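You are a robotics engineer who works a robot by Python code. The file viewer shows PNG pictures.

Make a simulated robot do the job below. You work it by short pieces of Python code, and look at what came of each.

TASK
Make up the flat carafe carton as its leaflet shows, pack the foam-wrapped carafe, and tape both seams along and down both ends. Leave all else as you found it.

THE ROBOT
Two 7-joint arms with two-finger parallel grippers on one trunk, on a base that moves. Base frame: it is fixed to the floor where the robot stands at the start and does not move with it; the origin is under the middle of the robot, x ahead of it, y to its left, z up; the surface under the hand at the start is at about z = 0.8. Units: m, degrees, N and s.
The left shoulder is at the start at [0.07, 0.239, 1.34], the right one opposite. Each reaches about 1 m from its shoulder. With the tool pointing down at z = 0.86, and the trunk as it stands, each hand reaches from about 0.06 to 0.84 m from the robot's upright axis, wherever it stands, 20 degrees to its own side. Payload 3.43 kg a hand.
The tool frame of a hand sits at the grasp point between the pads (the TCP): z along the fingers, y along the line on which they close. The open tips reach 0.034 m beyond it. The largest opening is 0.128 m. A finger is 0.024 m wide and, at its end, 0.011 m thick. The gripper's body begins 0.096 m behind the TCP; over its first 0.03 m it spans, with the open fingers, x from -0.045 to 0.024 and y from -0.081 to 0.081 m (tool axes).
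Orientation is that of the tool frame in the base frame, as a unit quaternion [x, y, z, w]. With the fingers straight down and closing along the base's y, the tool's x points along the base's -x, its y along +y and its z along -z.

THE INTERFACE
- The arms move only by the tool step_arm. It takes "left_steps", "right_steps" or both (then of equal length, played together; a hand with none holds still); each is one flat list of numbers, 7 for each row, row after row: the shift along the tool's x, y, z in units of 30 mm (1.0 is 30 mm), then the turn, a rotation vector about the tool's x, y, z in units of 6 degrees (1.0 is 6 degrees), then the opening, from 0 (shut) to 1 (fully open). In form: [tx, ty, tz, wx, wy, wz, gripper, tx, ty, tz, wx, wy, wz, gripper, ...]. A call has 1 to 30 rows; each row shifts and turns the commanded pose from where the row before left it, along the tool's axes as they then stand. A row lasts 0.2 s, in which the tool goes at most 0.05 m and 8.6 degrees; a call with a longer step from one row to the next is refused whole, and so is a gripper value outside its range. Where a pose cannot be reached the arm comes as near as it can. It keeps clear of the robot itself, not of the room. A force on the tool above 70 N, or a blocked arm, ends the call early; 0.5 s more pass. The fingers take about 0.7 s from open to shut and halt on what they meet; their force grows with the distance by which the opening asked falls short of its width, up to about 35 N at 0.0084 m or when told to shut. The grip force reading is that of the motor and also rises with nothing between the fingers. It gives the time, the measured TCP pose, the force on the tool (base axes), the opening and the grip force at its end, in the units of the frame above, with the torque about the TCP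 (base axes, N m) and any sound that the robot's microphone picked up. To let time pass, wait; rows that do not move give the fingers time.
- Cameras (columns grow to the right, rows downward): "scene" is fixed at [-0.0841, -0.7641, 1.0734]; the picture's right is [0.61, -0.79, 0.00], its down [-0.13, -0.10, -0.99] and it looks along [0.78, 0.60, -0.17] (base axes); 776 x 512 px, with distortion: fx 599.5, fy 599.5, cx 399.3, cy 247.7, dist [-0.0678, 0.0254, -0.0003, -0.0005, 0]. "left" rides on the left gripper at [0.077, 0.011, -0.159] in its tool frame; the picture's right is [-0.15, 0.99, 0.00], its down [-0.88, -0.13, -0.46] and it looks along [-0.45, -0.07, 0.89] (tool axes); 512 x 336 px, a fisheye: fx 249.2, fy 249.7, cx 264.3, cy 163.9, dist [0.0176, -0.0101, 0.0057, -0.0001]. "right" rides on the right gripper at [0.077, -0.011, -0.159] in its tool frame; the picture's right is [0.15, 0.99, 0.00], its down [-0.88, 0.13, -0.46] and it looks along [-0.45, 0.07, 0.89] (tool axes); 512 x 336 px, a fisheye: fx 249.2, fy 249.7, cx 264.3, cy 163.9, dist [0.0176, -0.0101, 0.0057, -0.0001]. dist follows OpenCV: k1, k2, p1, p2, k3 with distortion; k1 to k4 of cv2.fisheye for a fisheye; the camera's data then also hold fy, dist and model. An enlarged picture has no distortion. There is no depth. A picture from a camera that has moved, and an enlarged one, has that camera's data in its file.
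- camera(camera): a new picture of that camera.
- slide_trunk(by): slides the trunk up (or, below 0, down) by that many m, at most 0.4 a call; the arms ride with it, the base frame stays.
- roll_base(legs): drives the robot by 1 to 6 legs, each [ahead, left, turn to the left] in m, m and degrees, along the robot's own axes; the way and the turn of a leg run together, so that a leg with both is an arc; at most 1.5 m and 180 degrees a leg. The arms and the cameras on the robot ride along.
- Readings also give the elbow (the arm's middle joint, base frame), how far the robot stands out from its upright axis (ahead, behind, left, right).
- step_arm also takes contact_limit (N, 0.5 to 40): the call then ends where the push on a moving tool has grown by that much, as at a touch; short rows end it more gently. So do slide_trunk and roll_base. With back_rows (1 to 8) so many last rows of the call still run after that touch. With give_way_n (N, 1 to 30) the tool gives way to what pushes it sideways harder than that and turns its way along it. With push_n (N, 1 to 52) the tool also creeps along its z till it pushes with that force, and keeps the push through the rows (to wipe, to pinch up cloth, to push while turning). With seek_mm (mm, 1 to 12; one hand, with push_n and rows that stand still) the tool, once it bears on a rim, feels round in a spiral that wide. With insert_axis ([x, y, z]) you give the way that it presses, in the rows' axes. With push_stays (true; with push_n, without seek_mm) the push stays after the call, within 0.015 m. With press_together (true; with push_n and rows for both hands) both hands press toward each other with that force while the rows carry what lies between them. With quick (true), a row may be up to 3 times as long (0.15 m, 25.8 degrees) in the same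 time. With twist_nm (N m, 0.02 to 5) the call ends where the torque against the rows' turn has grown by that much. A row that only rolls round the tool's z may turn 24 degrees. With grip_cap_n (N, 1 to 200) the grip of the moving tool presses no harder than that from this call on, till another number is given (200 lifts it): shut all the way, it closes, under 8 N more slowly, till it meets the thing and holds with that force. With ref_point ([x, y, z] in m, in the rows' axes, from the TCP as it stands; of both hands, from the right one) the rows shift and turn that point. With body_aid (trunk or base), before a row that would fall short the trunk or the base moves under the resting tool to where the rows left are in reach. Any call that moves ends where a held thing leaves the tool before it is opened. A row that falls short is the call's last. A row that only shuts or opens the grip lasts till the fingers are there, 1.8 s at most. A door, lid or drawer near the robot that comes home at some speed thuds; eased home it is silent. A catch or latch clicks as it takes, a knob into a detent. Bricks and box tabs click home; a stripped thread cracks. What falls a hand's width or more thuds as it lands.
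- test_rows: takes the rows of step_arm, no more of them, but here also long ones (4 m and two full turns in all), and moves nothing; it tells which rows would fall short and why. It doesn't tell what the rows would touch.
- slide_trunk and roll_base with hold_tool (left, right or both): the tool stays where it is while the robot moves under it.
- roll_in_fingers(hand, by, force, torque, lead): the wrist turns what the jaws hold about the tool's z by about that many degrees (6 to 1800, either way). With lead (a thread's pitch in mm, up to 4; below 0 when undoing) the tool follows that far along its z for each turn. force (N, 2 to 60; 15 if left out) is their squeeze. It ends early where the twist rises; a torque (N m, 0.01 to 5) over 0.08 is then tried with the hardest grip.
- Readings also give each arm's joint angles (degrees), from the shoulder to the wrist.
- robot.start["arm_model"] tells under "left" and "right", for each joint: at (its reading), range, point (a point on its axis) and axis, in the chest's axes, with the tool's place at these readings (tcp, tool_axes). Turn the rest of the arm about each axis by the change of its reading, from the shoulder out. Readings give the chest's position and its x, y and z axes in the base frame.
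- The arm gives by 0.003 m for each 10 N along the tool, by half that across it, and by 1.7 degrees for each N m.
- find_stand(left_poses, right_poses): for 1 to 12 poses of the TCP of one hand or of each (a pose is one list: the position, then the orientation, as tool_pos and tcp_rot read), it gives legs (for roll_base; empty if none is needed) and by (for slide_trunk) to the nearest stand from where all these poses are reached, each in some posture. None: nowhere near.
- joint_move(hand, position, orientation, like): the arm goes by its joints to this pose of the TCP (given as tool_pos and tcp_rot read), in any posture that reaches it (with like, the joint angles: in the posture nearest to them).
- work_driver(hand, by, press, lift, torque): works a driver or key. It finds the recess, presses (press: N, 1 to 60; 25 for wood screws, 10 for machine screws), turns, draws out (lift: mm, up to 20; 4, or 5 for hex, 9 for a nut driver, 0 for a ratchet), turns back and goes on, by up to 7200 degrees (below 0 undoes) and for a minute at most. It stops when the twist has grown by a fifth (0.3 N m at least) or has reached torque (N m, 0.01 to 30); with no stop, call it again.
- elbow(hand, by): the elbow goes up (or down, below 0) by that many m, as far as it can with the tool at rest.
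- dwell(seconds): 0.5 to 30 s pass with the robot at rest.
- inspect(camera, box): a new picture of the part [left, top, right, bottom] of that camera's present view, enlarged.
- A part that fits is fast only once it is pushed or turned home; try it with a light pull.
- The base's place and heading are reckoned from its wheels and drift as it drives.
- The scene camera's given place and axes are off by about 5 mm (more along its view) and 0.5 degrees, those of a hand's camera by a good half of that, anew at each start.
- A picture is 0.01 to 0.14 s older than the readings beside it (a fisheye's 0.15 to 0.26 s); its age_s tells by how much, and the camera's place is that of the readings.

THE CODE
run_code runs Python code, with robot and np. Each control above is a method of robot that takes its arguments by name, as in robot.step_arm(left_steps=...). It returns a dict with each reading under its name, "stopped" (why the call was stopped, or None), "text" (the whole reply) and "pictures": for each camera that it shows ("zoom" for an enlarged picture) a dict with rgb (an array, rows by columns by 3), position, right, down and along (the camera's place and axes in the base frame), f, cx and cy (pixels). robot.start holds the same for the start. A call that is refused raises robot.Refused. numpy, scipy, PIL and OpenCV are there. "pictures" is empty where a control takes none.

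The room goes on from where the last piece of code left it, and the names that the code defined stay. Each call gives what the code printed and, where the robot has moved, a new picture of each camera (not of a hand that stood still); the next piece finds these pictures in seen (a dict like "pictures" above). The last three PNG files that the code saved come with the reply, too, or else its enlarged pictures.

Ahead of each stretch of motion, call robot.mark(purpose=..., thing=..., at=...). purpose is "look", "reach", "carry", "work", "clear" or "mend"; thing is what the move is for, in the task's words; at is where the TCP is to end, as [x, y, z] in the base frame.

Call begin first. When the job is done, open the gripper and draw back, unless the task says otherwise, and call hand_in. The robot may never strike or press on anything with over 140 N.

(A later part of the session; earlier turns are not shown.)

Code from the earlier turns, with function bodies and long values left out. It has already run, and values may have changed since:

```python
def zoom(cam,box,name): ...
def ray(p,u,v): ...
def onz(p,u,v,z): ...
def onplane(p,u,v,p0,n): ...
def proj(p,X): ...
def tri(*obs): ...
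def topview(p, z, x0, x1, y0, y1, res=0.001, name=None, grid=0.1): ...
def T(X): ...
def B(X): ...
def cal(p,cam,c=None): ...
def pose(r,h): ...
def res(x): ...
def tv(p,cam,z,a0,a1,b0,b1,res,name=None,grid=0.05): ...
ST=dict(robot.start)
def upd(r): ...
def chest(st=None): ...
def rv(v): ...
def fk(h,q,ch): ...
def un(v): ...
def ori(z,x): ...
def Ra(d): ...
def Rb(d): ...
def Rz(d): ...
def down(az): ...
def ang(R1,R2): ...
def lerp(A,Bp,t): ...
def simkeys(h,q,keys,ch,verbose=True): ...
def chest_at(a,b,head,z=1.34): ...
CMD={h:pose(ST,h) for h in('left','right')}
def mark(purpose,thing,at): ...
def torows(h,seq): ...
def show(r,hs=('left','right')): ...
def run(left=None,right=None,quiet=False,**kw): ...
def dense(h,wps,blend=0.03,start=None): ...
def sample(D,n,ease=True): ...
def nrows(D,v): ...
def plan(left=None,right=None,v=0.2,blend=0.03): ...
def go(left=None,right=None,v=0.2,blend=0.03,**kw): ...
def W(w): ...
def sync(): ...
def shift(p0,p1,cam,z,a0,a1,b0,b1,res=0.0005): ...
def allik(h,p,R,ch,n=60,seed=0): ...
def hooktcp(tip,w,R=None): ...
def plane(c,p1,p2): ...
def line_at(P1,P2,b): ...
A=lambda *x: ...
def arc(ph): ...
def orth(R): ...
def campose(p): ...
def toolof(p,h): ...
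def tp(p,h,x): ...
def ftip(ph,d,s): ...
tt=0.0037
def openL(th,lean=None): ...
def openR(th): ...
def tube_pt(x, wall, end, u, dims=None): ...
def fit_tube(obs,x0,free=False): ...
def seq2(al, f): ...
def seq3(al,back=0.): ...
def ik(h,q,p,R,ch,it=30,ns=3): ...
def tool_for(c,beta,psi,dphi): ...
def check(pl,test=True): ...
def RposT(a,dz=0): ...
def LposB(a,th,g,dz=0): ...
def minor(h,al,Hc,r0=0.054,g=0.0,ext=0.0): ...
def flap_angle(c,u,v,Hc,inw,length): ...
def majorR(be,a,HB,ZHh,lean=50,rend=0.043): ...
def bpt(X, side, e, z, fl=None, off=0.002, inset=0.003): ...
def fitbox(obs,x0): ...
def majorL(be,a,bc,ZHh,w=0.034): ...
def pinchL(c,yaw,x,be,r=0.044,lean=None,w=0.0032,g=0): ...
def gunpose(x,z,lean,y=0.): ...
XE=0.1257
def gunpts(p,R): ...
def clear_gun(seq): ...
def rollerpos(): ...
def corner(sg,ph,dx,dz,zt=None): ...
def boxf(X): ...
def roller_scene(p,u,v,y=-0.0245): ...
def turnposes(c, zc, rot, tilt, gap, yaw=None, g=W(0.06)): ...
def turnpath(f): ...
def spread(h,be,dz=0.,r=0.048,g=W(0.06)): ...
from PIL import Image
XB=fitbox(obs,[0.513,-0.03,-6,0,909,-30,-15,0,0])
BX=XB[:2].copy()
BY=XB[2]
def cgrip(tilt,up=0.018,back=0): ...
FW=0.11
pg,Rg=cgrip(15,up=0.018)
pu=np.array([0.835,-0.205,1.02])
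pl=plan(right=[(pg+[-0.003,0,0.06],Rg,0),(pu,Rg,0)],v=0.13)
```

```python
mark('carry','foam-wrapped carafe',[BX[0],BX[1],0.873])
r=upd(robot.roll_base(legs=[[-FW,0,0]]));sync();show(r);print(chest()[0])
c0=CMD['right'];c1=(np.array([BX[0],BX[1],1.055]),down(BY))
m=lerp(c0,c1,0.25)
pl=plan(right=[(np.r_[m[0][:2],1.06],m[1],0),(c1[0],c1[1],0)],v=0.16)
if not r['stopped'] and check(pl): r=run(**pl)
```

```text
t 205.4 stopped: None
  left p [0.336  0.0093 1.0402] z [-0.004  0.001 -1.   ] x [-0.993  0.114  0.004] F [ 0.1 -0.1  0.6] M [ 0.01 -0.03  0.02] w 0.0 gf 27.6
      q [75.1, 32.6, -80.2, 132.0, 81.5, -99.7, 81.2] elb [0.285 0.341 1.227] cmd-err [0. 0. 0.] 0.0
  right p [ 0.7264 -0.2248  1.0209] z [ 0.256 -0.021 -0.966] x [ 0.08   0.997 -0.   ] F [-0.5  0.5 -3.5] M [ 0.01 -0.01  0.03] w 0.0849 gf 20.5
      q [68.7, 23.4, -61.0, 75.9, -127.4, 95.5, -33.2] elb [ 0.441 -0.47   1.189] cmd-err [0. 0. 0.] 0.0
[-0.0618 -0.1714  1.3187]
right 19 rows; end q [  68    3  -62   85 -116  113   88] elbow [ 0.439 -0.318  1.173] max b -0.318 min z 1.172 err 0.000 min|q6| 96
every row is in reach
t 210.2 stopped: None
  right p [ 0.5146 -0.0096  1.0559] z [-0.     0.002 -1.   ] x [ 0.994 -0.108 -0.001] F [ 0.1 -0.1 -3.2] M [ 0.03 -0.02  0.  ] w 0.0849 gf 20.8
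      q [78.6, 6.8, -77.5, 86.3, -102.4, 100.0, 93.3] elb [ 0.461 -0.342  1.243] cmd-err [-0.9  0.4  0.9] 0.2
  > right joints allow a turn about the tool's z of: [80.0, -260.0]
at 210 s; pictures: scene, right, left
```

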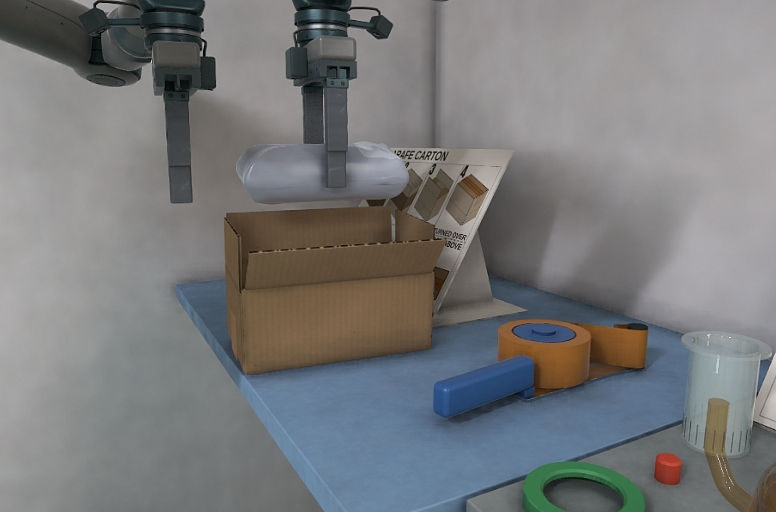

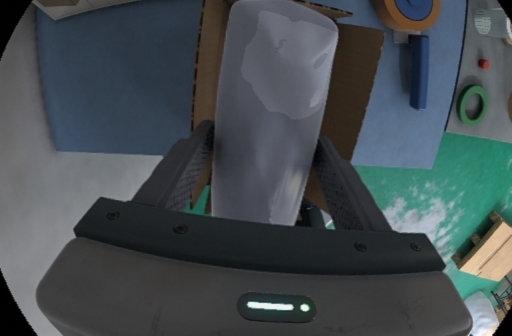

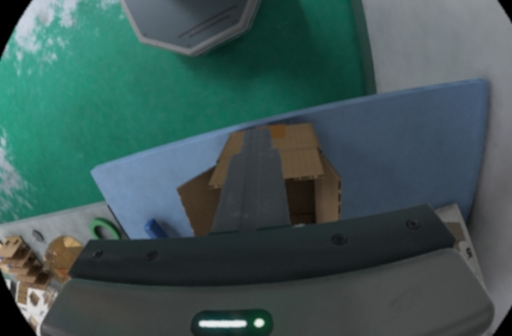

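```python
tv(seen['right'],'right',0.973,0.36,0.68,-0.16,0.12,0.0004,'tva',0.02)
tv(seen['left'],'left',0.972,0.34,0.50,-0.14,0.12,0.0004,'tvb',0.02)
s5=zoom('scene',[200,120,470,300],'s5')
from PIL import ImageDraw
def boxlines(X,fl=None):
    zl=X[4]/1000;L=[]
    for sd,k,z,ln in (('R',5,zl,0.066),('L',6,zl,0.066),('N',7,zl-0.0035,0.0645),('F',8,zl-0.0035,0.0645)):
        print(sd,'tip',[np.round(bpt(X,sd,e,z,(X[k],ln),off=0),4) for e in(-1,1)])
boxlines(XB)
```

```text
R tip [array([ 0.3853, -0.1041,  0.9591]), array([ 0.6219, -0.1306,  0.9591])]
L tip [array([0.4059, 0.0828, 0.9737]), array([0.6424, 0.0563, 0.9737])]
N tip [array([ 0.3876, -0.0575,  0.9706]), array([0.4009, 0.0646, 0.9706])]
F tip [array([ 0.6327, -0.0849,  0.9705]), array([0.646 , 0.0372, 0.9705])]
at 210 s; pictures: tva.png, tvb.png, s5.png
```

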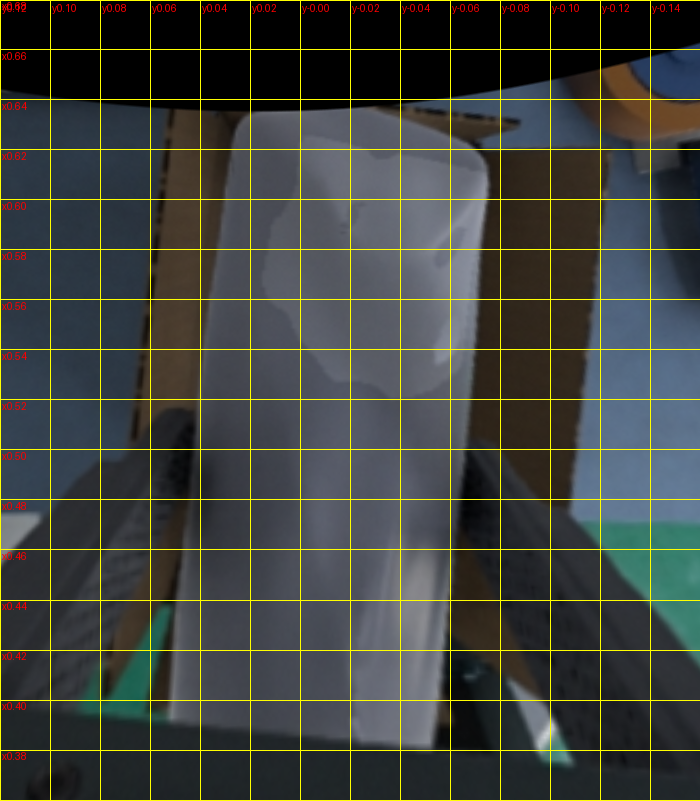

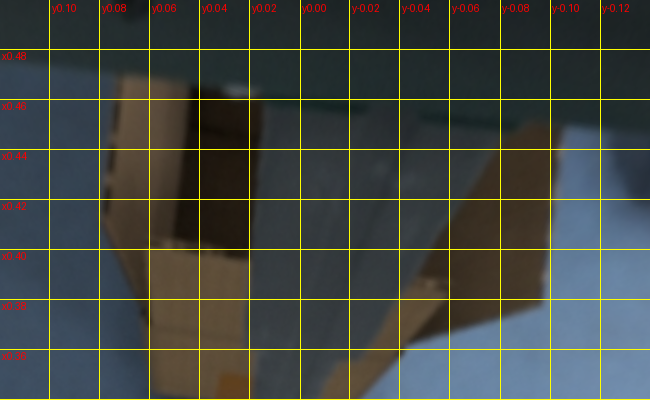

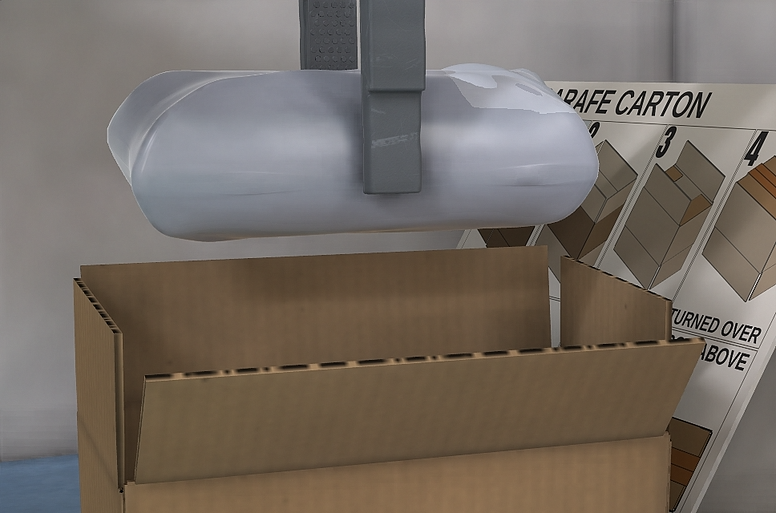

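```python
c5=cal(s5,'scene');p,R=pose(ST,'right')
print('finger tip corners pred',[np.round(proj(c5,p+R@[x,0.0425+0.011,0.034])[0],1) for x in(-0.012,0.012)],'seen (367,193),(421,192)')
n=Rz(BY)@[0,1,0]
for (u,v,y) in [(107,130,0.035),(130,175,-0.03),(599,160,-0.03),(250,240,-0.028),(540,223,-0.028),(300,70,0.025)]:
    print((u,v),np.round(R.T@(onplane(c5,u,v,p+n*y,n)-p),4))
# table edge as seen by the hand cameras now
cl=cal(seen['left'],'left');cR=cal(seen['right'],'right')
print([np.round(onz(cl,u,v,0.7997),4) for u,v in[(92,171),(487,78),(150,150),(400,92)]])
print([np.round(onz(cR,u,v,0.7997),4) for u,v in[(55,152),(433,168),(150,154),(380,166)]])
```

```text
finger tip corners pred [array([370.6, 192.3]), array([424.3, 190.5])] seen (367,193),(421,192)
(107, 130) [-0.1079 -0.0354  0.0091]
(130, 175) [-0.1084  0.0296  0.0254]
(599, 160) [0.1047 0.0304 0.0243]
(250, 240) [-0.0588  0.0279  0.0548]
(540, 223) [0.0759 0.0284 0.0526]
(300, 70) [-0.0213 -0.0251 -0.0172]
[array([ 0.381 , -0.3767,  0.7997]), array([0.3865, 0.4808, 0.7997]), array([ 0.3773, -0.2133,  0.7997]), array([0.3852, 0.2487, 0.7997])]
[array([0.3891, 0.4841, 0.7997]), array([ 0.3831, -0.3907,  0.7997]), array([0.3905, 0.2109, 0.7997]), array([ 0.3827, -0.2489,  0.7997])]
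at 210 s; pictures: none, as the robot has not moved
```

```python
BX=np.array([0.515,-0.0125])
P0=np.array([0.5168,-0.0127,0]);Rd=down(BY)
r=go(right=[(P0+[0,0,1.02],Rd,0),(P0+[0,0,0.885],Rd,0)],v=0.11)
print(T(ST['right_force']))
if not r['stopped'] and np.linalg.norm(T(ST['right_force'])+[0,0,3.2])<2:
    r=run(right=[(P0+[0,0,z],Rd,0) for z in np.arange(0.882,0.857,-0.003)],contact_limit=2.5)
```

```text
t 212.7 stopped: None
  right p [ 0.5144 -0.0127  0.8853] z [-0.     0.002 -1.   ] x [ 0.994 -0.108 -0.001] F [-0.5  0.1 -3.1] M [ 0.01  0.04 -0.02] w 0.0849 gf 20.4
      q [66.7, 6.3, -85.3, 78.7, -113.2, 87.2, 88.1] elb [ 0.432 -0.342  1.153] cmd-err [-2.4 -0.   0.3] 0.2
  > right joints allow a turn about the tool's z of: [110.0, -260.0]
[-0.4854  0.1199 -3.1   ]
t 214.7 stopped: stopped in row 7 (right hand): the force on the tool changed by as much as was asked; the commanded pose now lies on the row's line, as far along as the tool got
  right p [ 0.5159 -0.0118  0.87  ] z [-0.002 -0.    -1.   ] x [ 0.994 -0.11  -0.002] F [-0.9 -0.3 -2.2] M [-0.02  0.01 -0.06] w 0.0849 gf 20.3
      q [65.8, 5.9, -85.9, 77.2, -114.0, 86.0, 87.4] elb [ 0.428 -0.341  1.142] cmd-err [-0.9  0.9 12. ] 0.1
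  > right joints allow a turn about the tool's z of: [110.0, -260.0]
  > stopped in row 7 (right hand): the force on the tool changed by as much as was asked; the commanded pose now lies on the row's line, as far along as the tool got
at 215 s; pictures: scene, right
```

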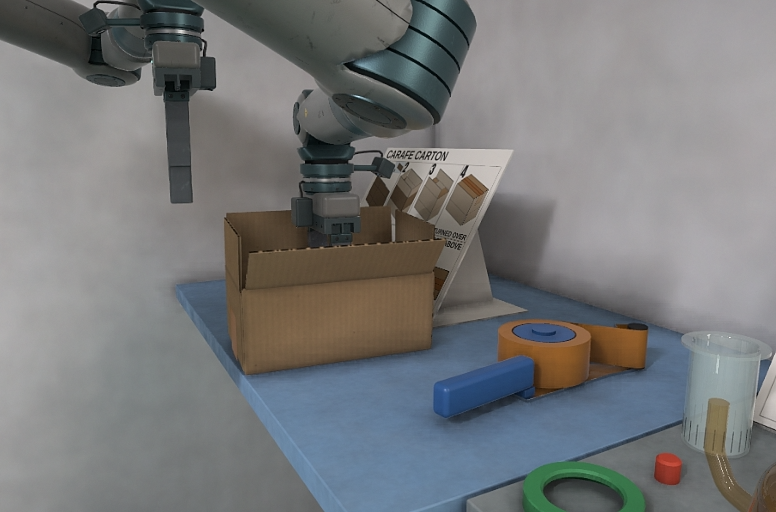

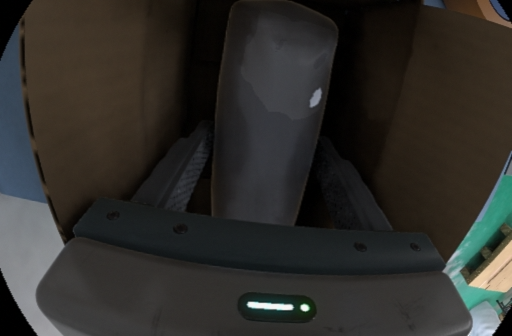

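```python
p1=np.array([0.5163,-0.0122,0.8675])
r=run(right=[(p1,Rd,0)]*2+[(p1,Rd,W(0.0915))]*3,grip_cap_n=22)
def bright(p,name,g=0.5):
    Image.fromarray((255*(p['rgb']/255.)**g).astype(np.uint8)).resize((1024,672),Image.LANCZOS).save(name+'.png')
bright(robot.camera(camera='right')['pictures']['right'],'b1')
```

```text
t 215.9 stopped: None
  right p [ 0.5163 -0.0118  0.8684] z [ 0.  0. -1.] x [ 0.994 -0.108  0.   ] F [ 1.3 -0.4  0. ] M [ 0.03 -0.01 -0.04] w 0.092 gf 0.1
      q [65.6, 5.8, -86.0, 76.9, -114.1, 85.8, 87.2] elb [ 0.428 -0.339  1.143] cmd-err [-0.   0.4  0.9] 0.2
  > right joints allow a turn about the tool's z of: [110.0, -260.0]
at 216 s; pictures: scene, right, b1.png
```

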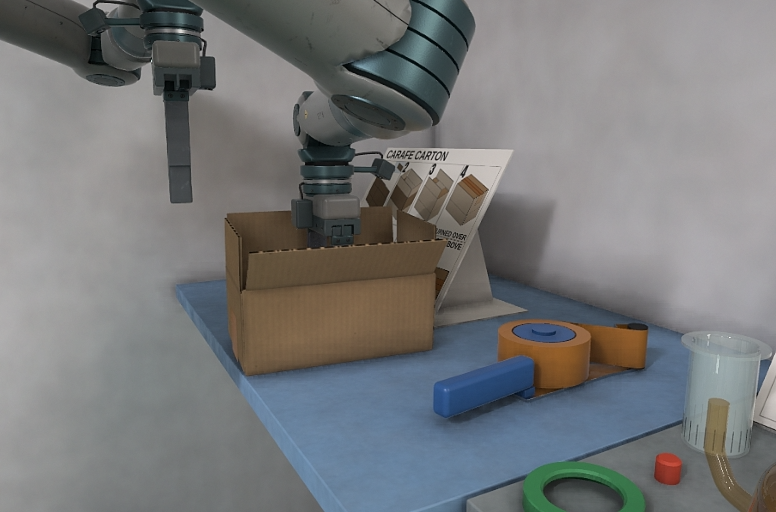

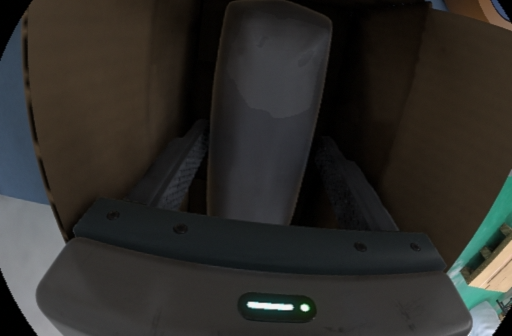

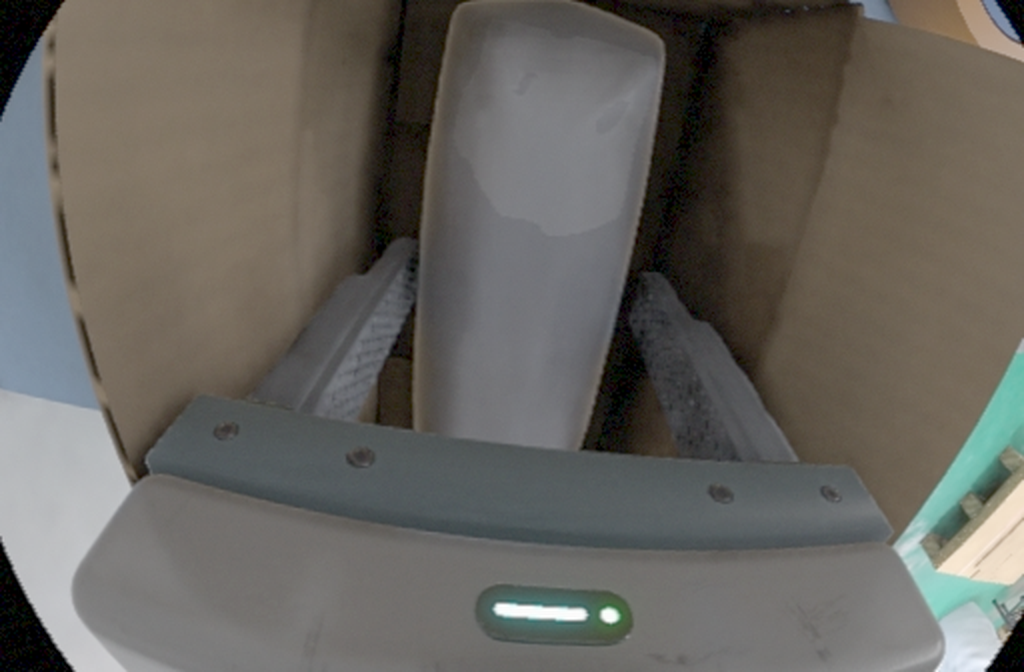

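```python
ZT=0.9135;RLR=np.array([0.185,0.033,0.017])
I=np.eye(3);G=gunpts(np.zeros(3),I);print(G.min(0),G.max(0),len(G))
for b in (-0.013,-0.03,-0.045,-0.06):
    BX=np.array([0.516,b])
    seq=[gunpose(XE+0.005+dx,ZT-dz,-5,0.002) for dx in(0,0.02) for dz in(0.055,0.03,0)]
    print(b,end=' ');clear_gun(seq)
BX=np.array([0.516,-0.013])
for nm,g in (('far',gunpose(XE+0.005,ZT-0.055,-5)),('near',gunpose(-XE-0.005,ZT-0.064,66)),('cut',gunpose(-XE-0.008,ZT-0.056,30))):
    P=gunpts(g[0],g[1]);print(nm,'lowest',P[P[:,2].argmin()],'tcp',g[0])
s6=zoom('scene',[200,190,470,390],'s6')
```

```text
[-0.11   -0.0788 -0.012 ] [0.196 0.035 0.044] 36
-0.013 leaflet clearance 0.003 box 0.002
-0.03 leaflet clearance 0.017 box 0.002
-0.045 leaflet clearance 0.031 box 0.002
-0.06 leaflet clearance 0.041 box 0.002
far lowest [ 0.6397 -0.056   0.8477] tcp [ 0.6927 -0.0499  1.0399]
near lowest [ 0.3921 -0.0283  0.8432] tcp [0.2296 0.002  0.9549]
cut lowest [ 0.3836 -0.0273  0.847 ] tcp [ 0.3177 -0.0079  1.0342]
at 216 s; pictures: s6.png
```

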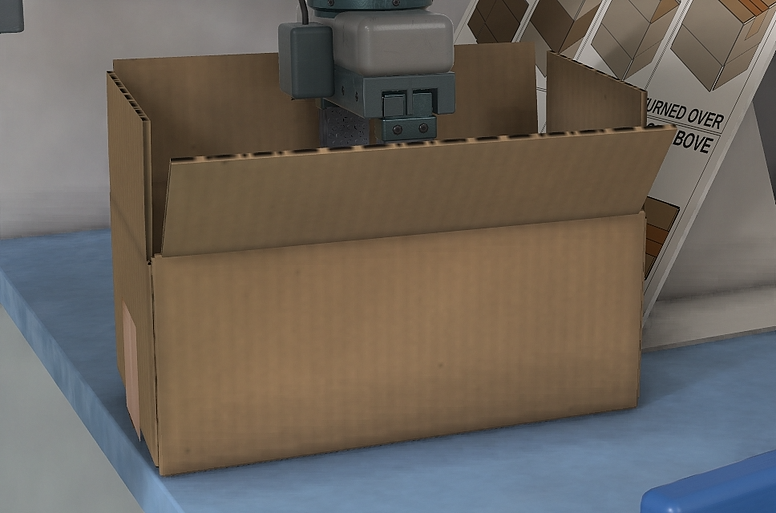

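```python
p2=p1+[0.006,-0.042,0.001];g=W(0.0915)
mark('work','carton',p2)
r=go(right=[(p2,Rd,g)],v=0.05)
if not r['stopped'] and np.linalg.norm(ST['right_force'])<6:
    mark('clear','foam-wrapped carafe',p2+[0,0.002,0.16])
    r=go(right=[(p2+[0,0.002,0.008],Rd,g),(p2+[0,0.002,0.065],Rd,g),(p2+[0,0.002,0.16],Rd,W(0.03))],v=0.10,blend=0.005)
bright(robot.camera(camera='right')['pictures']['right'],'b1')
s6=zoom('scene',[200,190,470,390],'s6')
```

```text
t 217.5 stopped: None
  right p [ 0.522  -0.0532  0.8691] z [ 0.  0. -1.] x [ 0.994 -0.108  0.   ] F [-0.8  2.3 -0.2] M [ 0.05  0.   -0.03] w 0.0918 gf 0.4
      q [65.4, 11.3, -85.8, 82.1, -113.9, 85.8, 86.8] elb [ 0.435 -0.381  1.144] cmd-err [-0.3  1.   0.6] 0.2
  > right joints allow a turn about the tool's z of: [110.0, -260.0]
t 220.2 stopped: None
  right p [ 0.5219 -0.0542  1.0292] z [ 0.002  0.002 -1.   ] x [ 0.994 -0.108  0.001] F [-0.2  0.3 -0.2] M [-0.02  0.02 -0.01] w 0.0379 gf 0.4
      q [76.6, 12.7, -78.8, 91.1, -103.4, 98.1, 92.3] elb [ 0.459 -0.386  1.225] cmd-err [-0.4 -2.   0.7] 0.3
  > right joints allow a turn about the tool's z of: [80.0, -260.0]
at 220 s; pictures: scene, right, b1.png, s6.png
```

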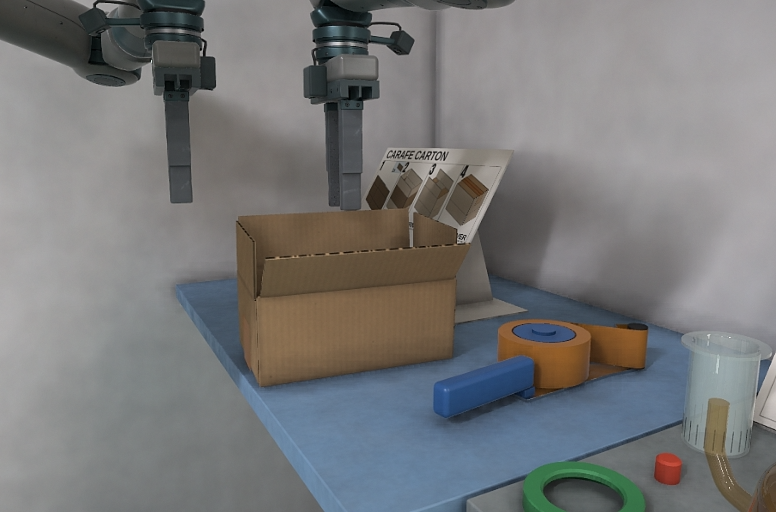

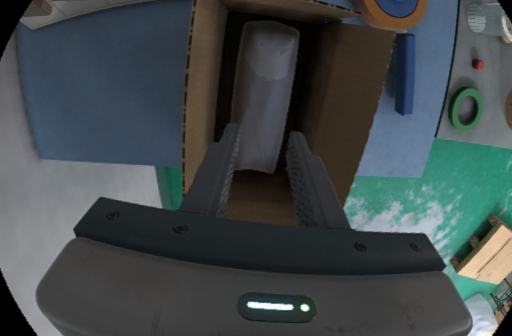

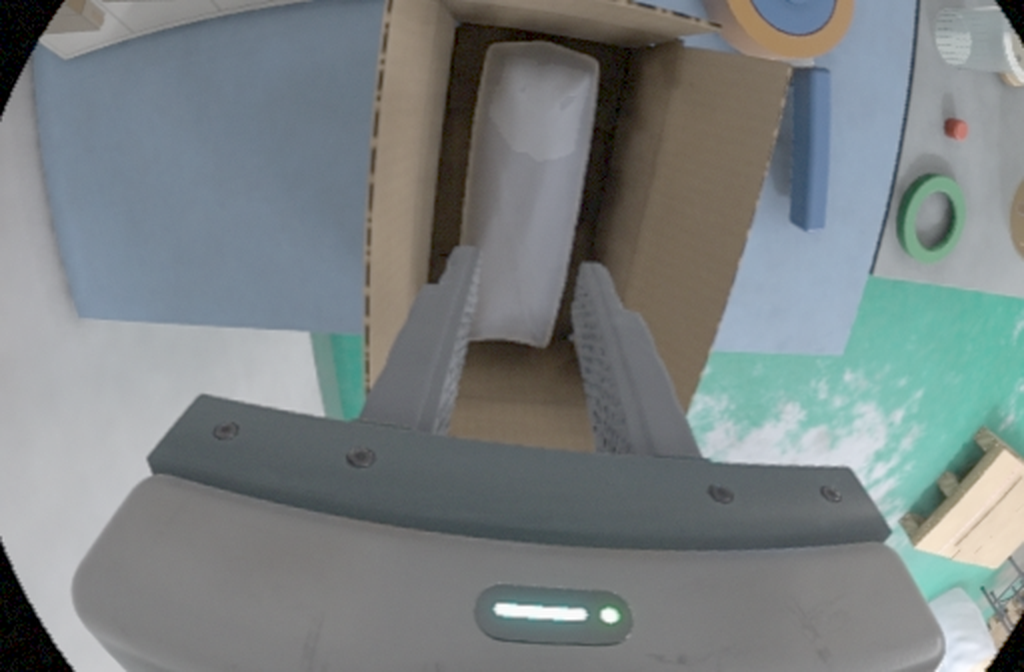

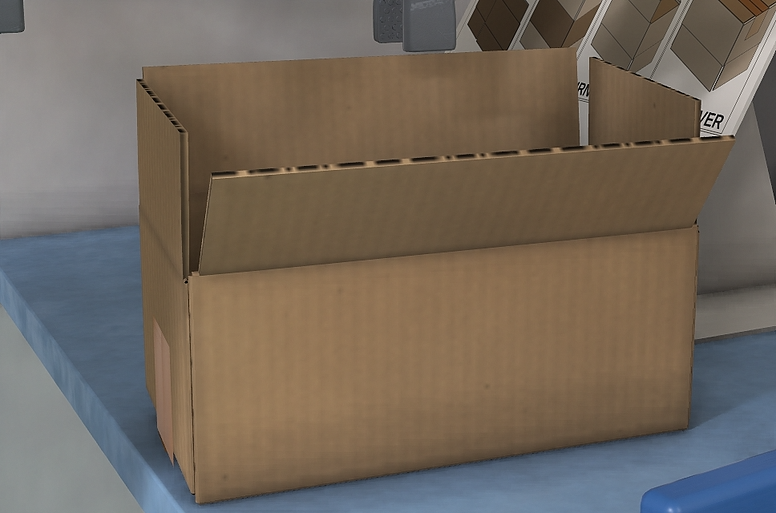

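```python
cs=cal(s6,'scene');cR=cal(seen['right'],'right');cl=cal(robot.camera(camera='left')['pictures']['left'],'left')
def tb(X,P):  # tilt about the box axis
    c=np.array([X[0],X[1],0.909]);return c+Rz(X[2])@Ra(X[9])@Rz(-X[2])@(P-c)
def FP(sd,e,off):
    k={'R':5,'L':6,'N':7,'F':8}[sd]
    return lambda X:tb(X,bpt(X,sd,e,X[4]/1000-(0.0035 if sd in'NF' else 0),(X[k],0.066 if sd in'RL' else 0.0645),off=off))
def WP(sd,e,dz,off=0.002,inset=0.003): return lambda X:tb(X,bpt(X,sd,e,X[4]/1000-dz,off=off,inset=inset))
obs=[(cs,197,503,WP('R',-1,0.107,inset=0),1.5),(cs,688,428,WP('R',1,0.107,inset=0),1.5),(cs,199,274,WP('R',-1,0),1.5),(cs,694,226,WP('R',1,0),1.5),
(cs,212,177,FP('R',-1,0.002),1.5),(cs,734,139,FP('R',1,0.002),1.5),(cs,143,67,FP('L',-1,-0.002),1.5),(cs,575,47,FP('L',1,-0.002),1.5),
(cs,136,80,FP('N',1,0.002),1.5),(cs,181,132,FP('N',-1,0.002),1.5),(cs,589,58,FP('F',1,-0.002),1.5),(cs,697,99,FP('F',-1,0),1.5),
(cR,360,13,FP('F',-1,0),0.7),(cR,395,31,FP('R',1,0),0.7)]
XB=fitbox(obs,[0.522,-0.055,-6,0,909,-40,-15,0,0,0]);boxlines(XB)
tv(seen['right'],'right',0.973,0.36,0.68,-0.20,0.08,0.0004,'tva',0.02)
topview(cl,0.972,0.34,0.50,-0.18,0.08,0.0004,'tvb',0.02)
print('carafe top?',[np.round(onz(cR,u/2,v/2,0.875),3) for u,v in[(490,46),(598,65),(548,346),(470,340)]])
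```

```text
[  0.5212  -0.0516  -6.8994  -0.9977 911.9639 -36.3667 -12.7896   0.042   -0.5031   3.6196] res [ 2.3 -0.5 -0.1 -0.6  0.2 -0.6 -1.9 -1.  -0.4  0.5  0.5 -0.6 -0.5  0.4  0.2 -0.2  0.5  0.8 -0.3  0.9 -0.1 -0.1  0.7  0.7  0.4  0.5 -0.6  0.3]
R tip [array([ 0.3917, -0.1402,  0.9651]), array([ 0.628 , -0.1688,  0.9651])]
L tip [array([0.4114, 0.0413, 0.9763]), array([0.6477, 0.0127, 0.9763])]
N tip [array([ 0.3938, -0.098 ,  0.973 ]), array([0.4064, 0.0242, 0.973 ])]
F tip [array([ 0.6365, -0.1274,  0.973 ]), array([ 0.6492, -0.0052,  0.973 ])]
carafe top? [array([ 0.626, -0.026,  0.875]), array([ 0.617, -0.091,  0.875]), array([ 0.425, -0.071,  0.875]), array([ 0.427, -0.015,  0.875])]
at 220 s; pictures: tva.png, tvb.png
```

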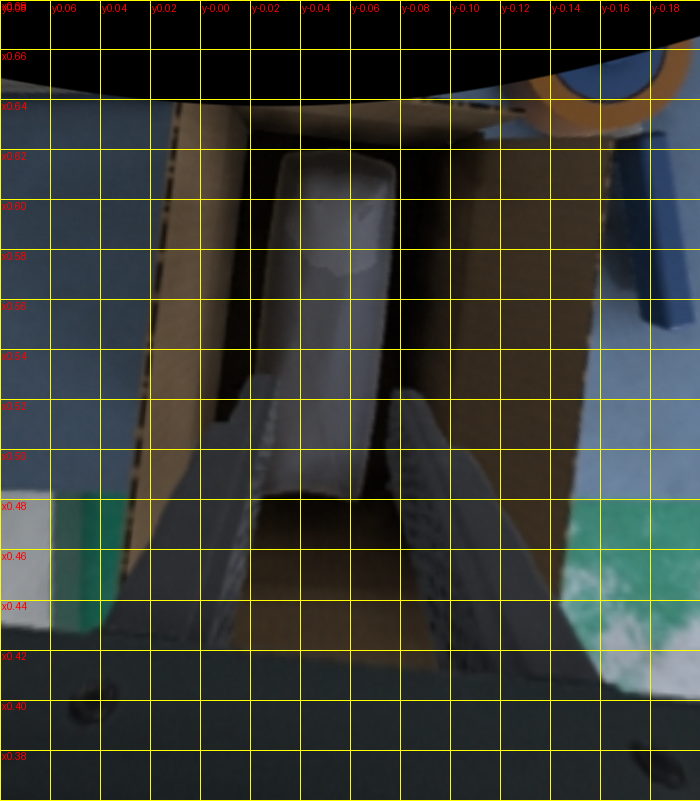

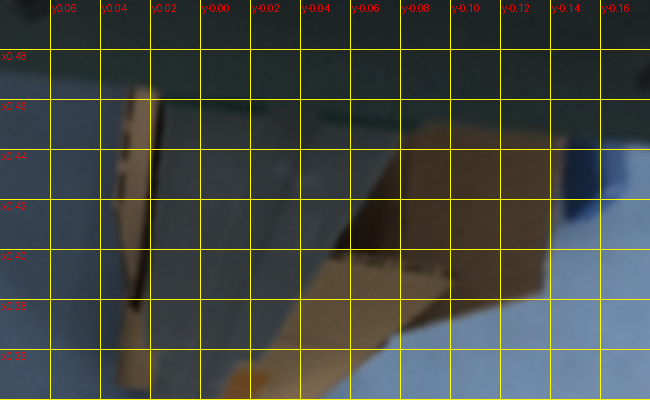

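```python
BX=np.array([0.5205,-0.0525]);BY=-6.9;ZS=0.9085;ZL=0.912
def Wb(x,y,z): return np.r_[BX,0]+Rz(BY)@np.array([x,y,z])
def nearL(al,r=0.055,y=0.03,dx=0,dz=0):
    t=np.radians(al);R=down(90+BY)
    return (Wb(-0.122+r*np.sin(t)-tt*np.cos(t)+dx,y,ZS+0.001+r*np.cos(t)+tt*np.sin(t)+dz)-R@[0,-0.064,0.034],R,1.0)
def farR(al,r=0.050,y=-0.018,dx=0,dz=0,lean=50):
    t=np.radians(al);R=Rz(BY)@Ra(lean)@down(0)
    return (Wb(0.122-r*np.sin(t)+tt*np.cos(t)+dx,y,ZS-0.001+r*np.cos(t)+tt*np.sin(t)+dz)-R@[-0.012,0.010,0.0335],R,0)
print(down(90)[:,1],(Ra(50)@down(0))[:,2])
pl=plan(left=[nearL(0,dx=-0.009,dz=0.04),nearL(0,dx=-0.005)],right=[farR(0,dx=0.012,dz=0.045),farR(0,dx=0.006)],v=0.18,blend=0.012)
for h in pl:
    tips=np.array([[boxf(p+R@[sx*0.012,sy*(g*0.064+0.011),0.034]) for sx in(-1,1) for sy in(-1,1)] for p,R,g in pl[h]])
    print(h,np.round(np.c_[tips[:,:,0].min(1),tips[:,:,0].max(1),tips[:,:,2].min(1)],3).tolist())
ok=check(pl)
```

```text
[ 1. -0.  0.] [ 0.      0.766  -0.6428]
left [[-0.199, -0.174, 1.006], [-0.193, -0.165, 1.006], [-0.188, -0.154, 1.006], [-0.183, -0.143, 1.006], [-0.179, -0.132, 1.006], [-0.176, -0.119, 1.006], [-0.173, -0.107, 1.005], [-0.17, -0.094, 1.005], [-0.167, -0.081, 1.005], [-0.165, -0.068, 1.005], [-0.162, -0.054, 1.005], [-0.16, -0.041, 1.005], [-0.157, -0.029, 1.005], [-0.153, -0.016, 1.005], [-0.149, -0.005, 1.005], [-0.145, 0.005, 0.998], [-0.143, 0.007, 0.976], [-0.142, 0.008, 0.965]]
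right [[-0.005, 0.019, 0.994], [0.005, 0.029, 0.993], [0.016, 0.04, 0.992], [0.026, 0.05, 0.991], [0.036, 0.061, 0.991], [0.047, 0.071, 0.991], [0.057, 0.081, 0.991], [0.067, 0.092, 0.992], [0.078, 0.102, 0.992], [0.088, 0.112, 0.993], [0.099, 0.123, 0.995], [0.109, 0.133, 0.996], [0.119, 0.143, 0.998], [0.13, 0.154, 1.0], [0.136, 0.16, 0.995], [0.134, 0.158, 0.977], [0.133, 0.157, 0.963], [0.132, 0.156, 0.956]]
left 18 rows; end q [ 81  25 -91 107  80 -88 -25] elbow [0.325 0.296 1.253] max b 0.339 min z 1.229 err 0.000 min|q6| 88
right 18 rows; end q [ 56  30 -58  80 -90  56  48] elbow [ 0.397 -0.524  1.118] max b -0.391 min z 1.118 err 0.000 min|q6| 56
every row is in reach
at 220 s; pictures: scene
```

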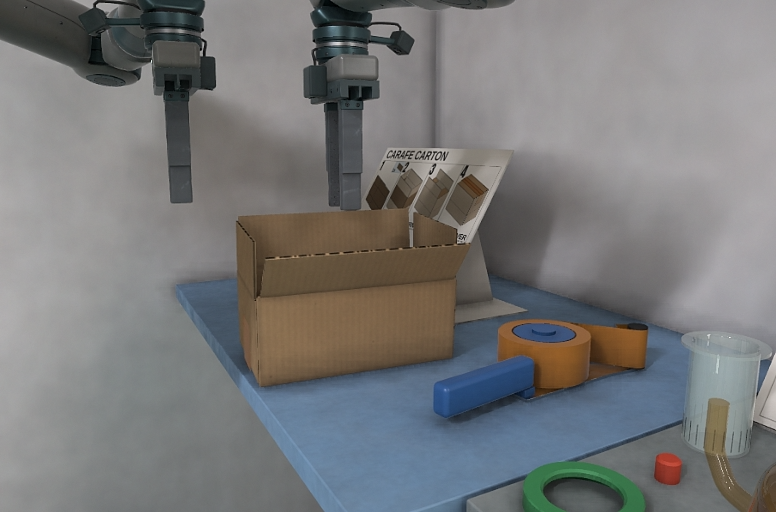

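```python
mark('reach','top short flaps',nearL(0)[0])
r=run(**pl,grip_cap_n=200)
s7=zoom('scene',[200,150,500,390],'s7')
```

```text
t 225.4 stopped: None
  left p [ 0.459  -0.0154  0.9978] z [ 0.001  0.002 -1.   ] x [0.122 0.993 0.002] F [ 0.7 -0.7  0.4] M [0.03 0.01 0.01] w 0.1282 gf 0.1
      q [77.5, 25.3, -86.8, 107.7, 78.2, -91.3, -24.9] elb [0.32  0.297 1.235] cmd-err [ 1.1 -0.7 -0.7] 0.2
  right p [ 0.6587 -0.1074  0.9878] z [ 0.087  0.761 -0.643] x [ 0.993 -0.115 -0.002] F [-0.3 -0.1  0.4] M [-0.01 -0.04  0.02] w 0.0001 gf 27.3
      q [55.2, 29.8, -56.7, 81.1, -91.6, 56.7, 49.3] elb [ 0.395 -0.526  1.117] cmd-err [ 0.  -0.6  1.1] 0.3
  > left joints allow a turn about the tool's z of: [140.0, -200.0]
  > right joints allow a turn about the tool's z of: [120.0, -220.0]
at 225 s; pictures: scene, right, left, s7.png
```

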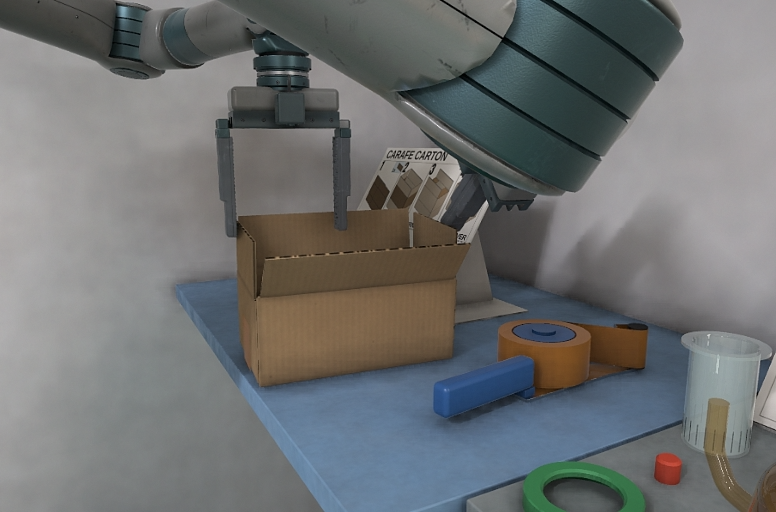

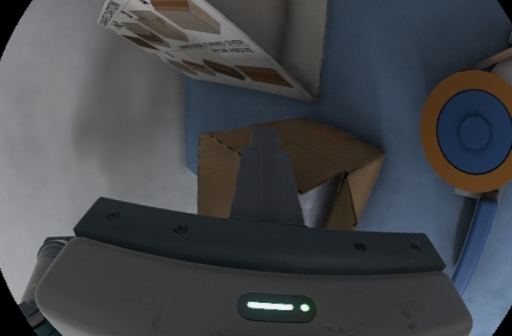

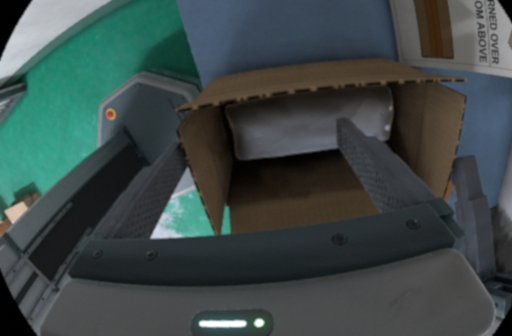

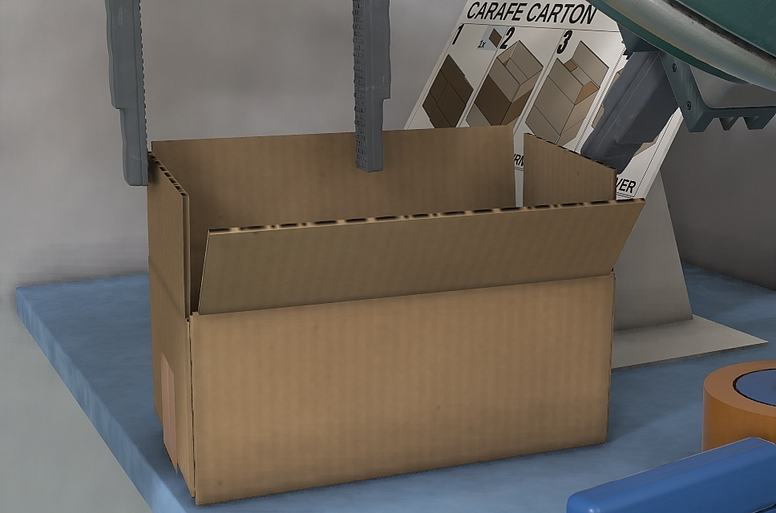

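```python
als=np.linspace(0,96,13)
Ls=[nearL(a,r=0.052+0.004*a/96) for a in als];Rs=[farR(min(94,1.35*a)) for a in als]
pl={'left':Ls,'right':Rs}
if check(pl):
    mark('work','top short flaps',Ls[-1][0])
    r=run(**pl)
s7=zoom('scene',[200,150,500,390],'s7')
bright(robot.camera(camera='left')['pictures']['left'],'b1',0.7)
```

```text
left 13 rows; end q [ 75  20 -90  91  76 -86 -35] elbow [0.336 0.258 1.211] max b 0.293 min z 1.211 err 0.000 min|q6| 86
right 13 rows; end q [ 48  32 -59  89 -98  51  54] elbow [ 0.367 -0.544  1.081] max b -0.526 min z 1.081 err 0.000 min|q6| 51
every row is in reach
t 229.2 stopped: None
  left p [ 0.5223 -0.0212  0.9439] z [ 0.     0.007 -1.   ] x [0.122 0.993 0.007] F [-3.6  3.3  6. ] M [ 0.18  0.17 -0.01] w 0.1282 gf 0.1
      q [74.4, 19.9, -88.2, 91.5, 74.8, -87.1, -35.0] elb [0.333 0.256 1.212] cmd-err [0.1 1.3 2.6] 0.4
  right p [ 0.5984 -0.0997  0.9371] z [ 0.09   0.759 -0.645] x [ 0.993 -0.118 -0.   ] F [-0.6 -0.6  1.2] M [-0.01  0.01  0.  ] w 0.0001 gf 27.0
      q [48.5, 32.1, -59.1, 90.0, -98.2, 50.9, 54.9] elb [ 0.367 -0.547  1.08 ] cmd-err [-0.9 -0.2  0.2] 0.2
  > left joints allow a turn about the tool's z of: [130.0, -220.0]
  > right joints allow a turn about the tool's z of: [120.0, -220.0]
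at 229 s; pictures: scene, right, left, s7.png, b1.png
```

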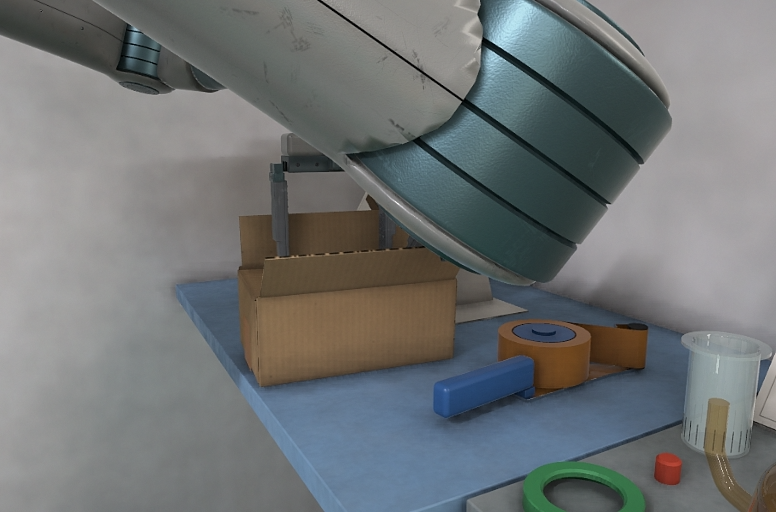

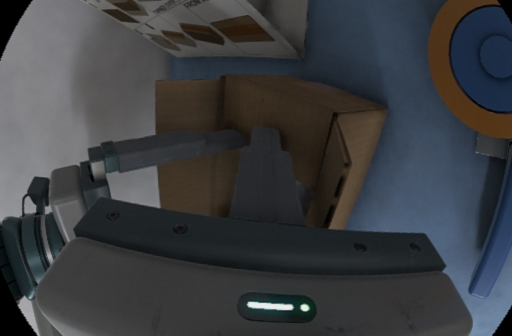

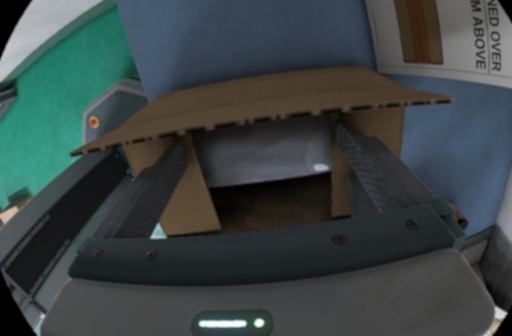

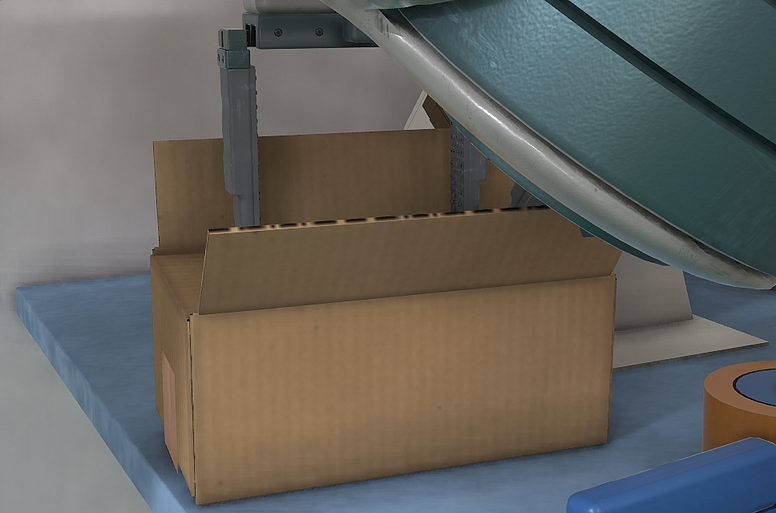

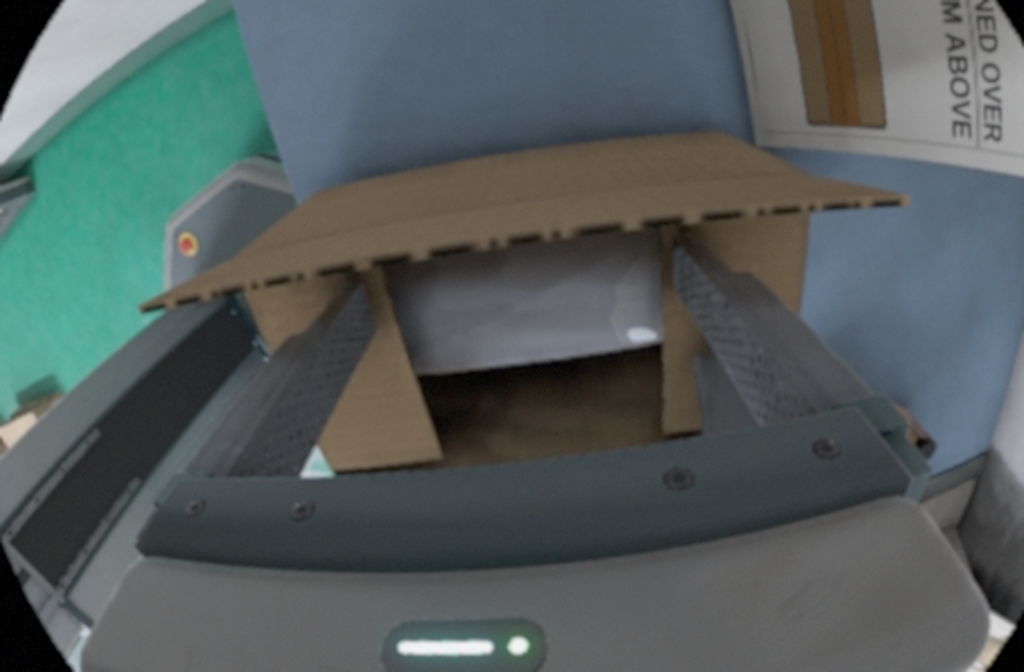

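```python
print('R flap tip',[boxf(FP('R',e,0)(XB)) for e in(-1,1)],'hinge',boxf(WP('R',0,0,off=0)(XB)))
RR50=Rz(BY)@Ra(50)@down(0)
def longR(be,r,x=-0.018,dn=0.,yh=-0.0637,zh=0.908):
    # r: place of the finger's upper tip edge along the flap
    t=np.radians(be);d=np.array([0,np.sin(t),np.cos(t)]);n=np.array([0,-np.cos(t),np.sin(t)])
    if be<=40: return (Wb(*(np.array([x,yh,zh])+r*d+(tt+dn)*n))-RR50@[0,-0.010,0.0335],RR50,0)
    return (Wb(*(np.array([x,yh,zh])+(r-0.020)*d+(tt+dn)*n))-RR50@[0,0.010,0.0335],RR50,0)
def tipR(x,y,z): return (Wb(x,y,z)-RR50@[0,0,0.034],RR50,0)
st=longR(-40,0.058,dn=0.006)
print('start tip',boxf(st[0]+RR50@[0,0,0.034]))
pl=plan(right=[tipR(0.07,-0.045,0.975),tipR(0.03,-0.105,0.988),tipR(-0.005,-0.138,0.968),tipR(-0.018,-0.128,0.945),st],v=0.16,blend=0.012)
tips=np.array([boxf(p+R@[0,0,0.034]) for p,R,g in pl['right']]);print(np.round(tips,3))
if check(pl):
    mark('reach','top right long flap',st[0])
    r=run(**pl)
bright(robot.camera(camera='right')['pictures']['right'],'b1',0.7)
```

```text
R flap tip [array([-0.1173, -0.1059,  0.9585]), array([ 0.1207, -0.1059,  0.9585])] hinge [ 0.0017 -0.0634  0.9079]
start tip [-0.018  -0.1145  0.9382]
[[ 0.081 -0.018  0.927]
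 [ 0.076 -0.031  0.951]
 [ 0.069 -0.046  0.973]
 [ 0.054 -0.068  0.98 ]
 [ 0.039 -0.092  0.985]
 [ 0.022 -0.112  0.983]
 [ 0.003 -0.13   0.973]
 [-0.012 -0.133  0.956]
 [-0.018 -0.123  0.943]
 [-0.018 -0.114  0.938]]
right 10 rows; end q [  40   49  -57  115 -102   48   65] elbow [ 0.295 -0.662  1.101] max b -0.551 min z 1.087 err 0.000 min|q6| 48
every row is in reach
t 231.7 stopped: None
  right p [ 0.4859 -0.1904  0.9607] z [ 0.089  0.76  -0.644] x [ 0.993 -0.116 -0.   ] F [ 0.9 -0.4  0.1] M [-0.01 -0.01  0.02] w 0.0001 gf 27.0
      q [39.8, 49.7, -57.1, 116.0, -102.6, 47.8, 65.7] elb [ 0.294 -0.664  1.101] cmd-err [ 0.2 -0.6  0.6] 0.2
  > right joints allow a turn about the tool's z of: [110.0, -240.0]
at 232 s; pictures: scene, right, b1.png
```

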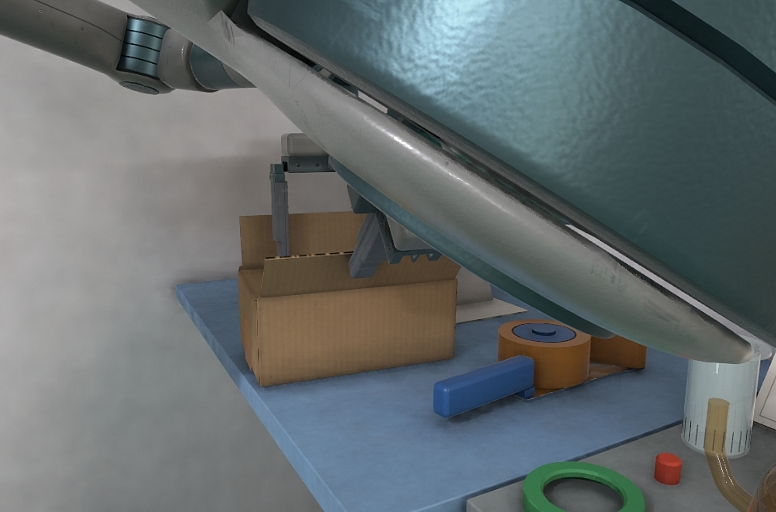

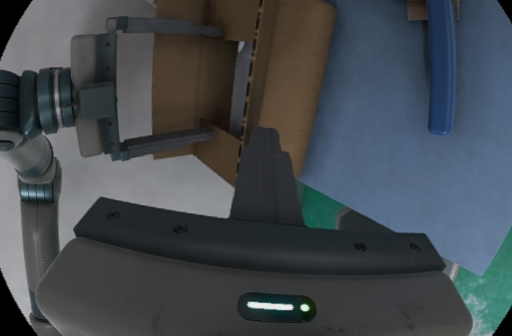

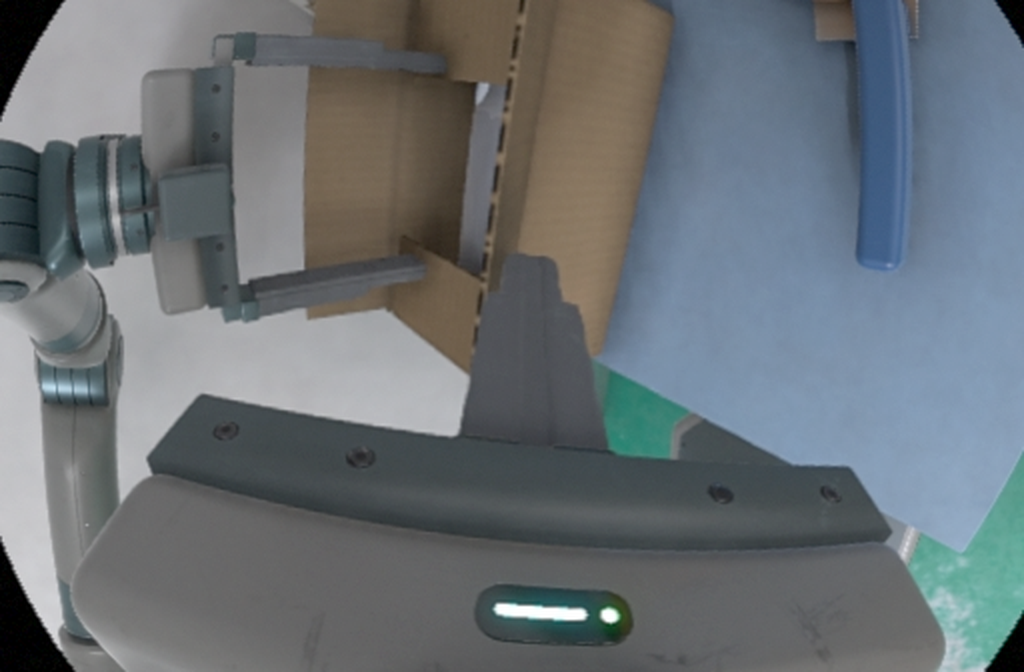

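```python
Rs=[longR(b,np.interp(b,[-40,0,40],[0.058,0.061,0.062])) for b in np.arange(-40,61,10)]
if check({'right':Rs}):
    mark('work','top right long flap',longR(90,0.06)[0])
    r=run(right=Rs,quiet=True);show(r)
s7=zoom('scene',[200,190,470,390],'s7')
bright(robot.camera(camera='right')['pictures']['right'],'b1',0.7)
bright(robot.camera(camera='left')['pictures']['left'],'b2',0.7)
```

```text
right 11 rows; end q [  44   37  -60  110 -111   51   74] elbow [ 0.336 -0.584  1.074] max b -0.584 min z 1.074 err 0.000 min|q6| 48
every row is in reach
t 234.5 stopped: None
  left p [ 0.5249 -0.022   0.9433] z [ 0.005  0.004 -1.   ] x [0.119 0.993 0.004] F [1.2 1.4 3.1] M [ 0.   -0.05 -0.04] w 0.1282 gf 0.1
      q [74.2, 19.9, -88.2, 91.3, 74.5, -86.7, -35.2] elb [0.333 0.256 1.212] cmd-err [2.7 0.4 2. ] 0.4
  right p [ 0.4974 -0.1007  0.9666] z [ 0.095  0.765 -0.637] x [ 0.993 -0.12   0.005] F [-0.7 -3.8 10.1] M [ 0.1  -0.    0.03] w 0.0001 gf 27.0
      q [43.9, 37.8, -59.7, 111.9, -111.7, 51.2, 74.5] elb [ 0.339 -0.589  1.075] cmd-err [ 0.6 -2.3  5.2] 0.5
  > right joints allow a turn about the tool's z of: [130.0, -320.0]
at 235 s; pictures: scene, right, s7.png, b1.png, b2.png
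```

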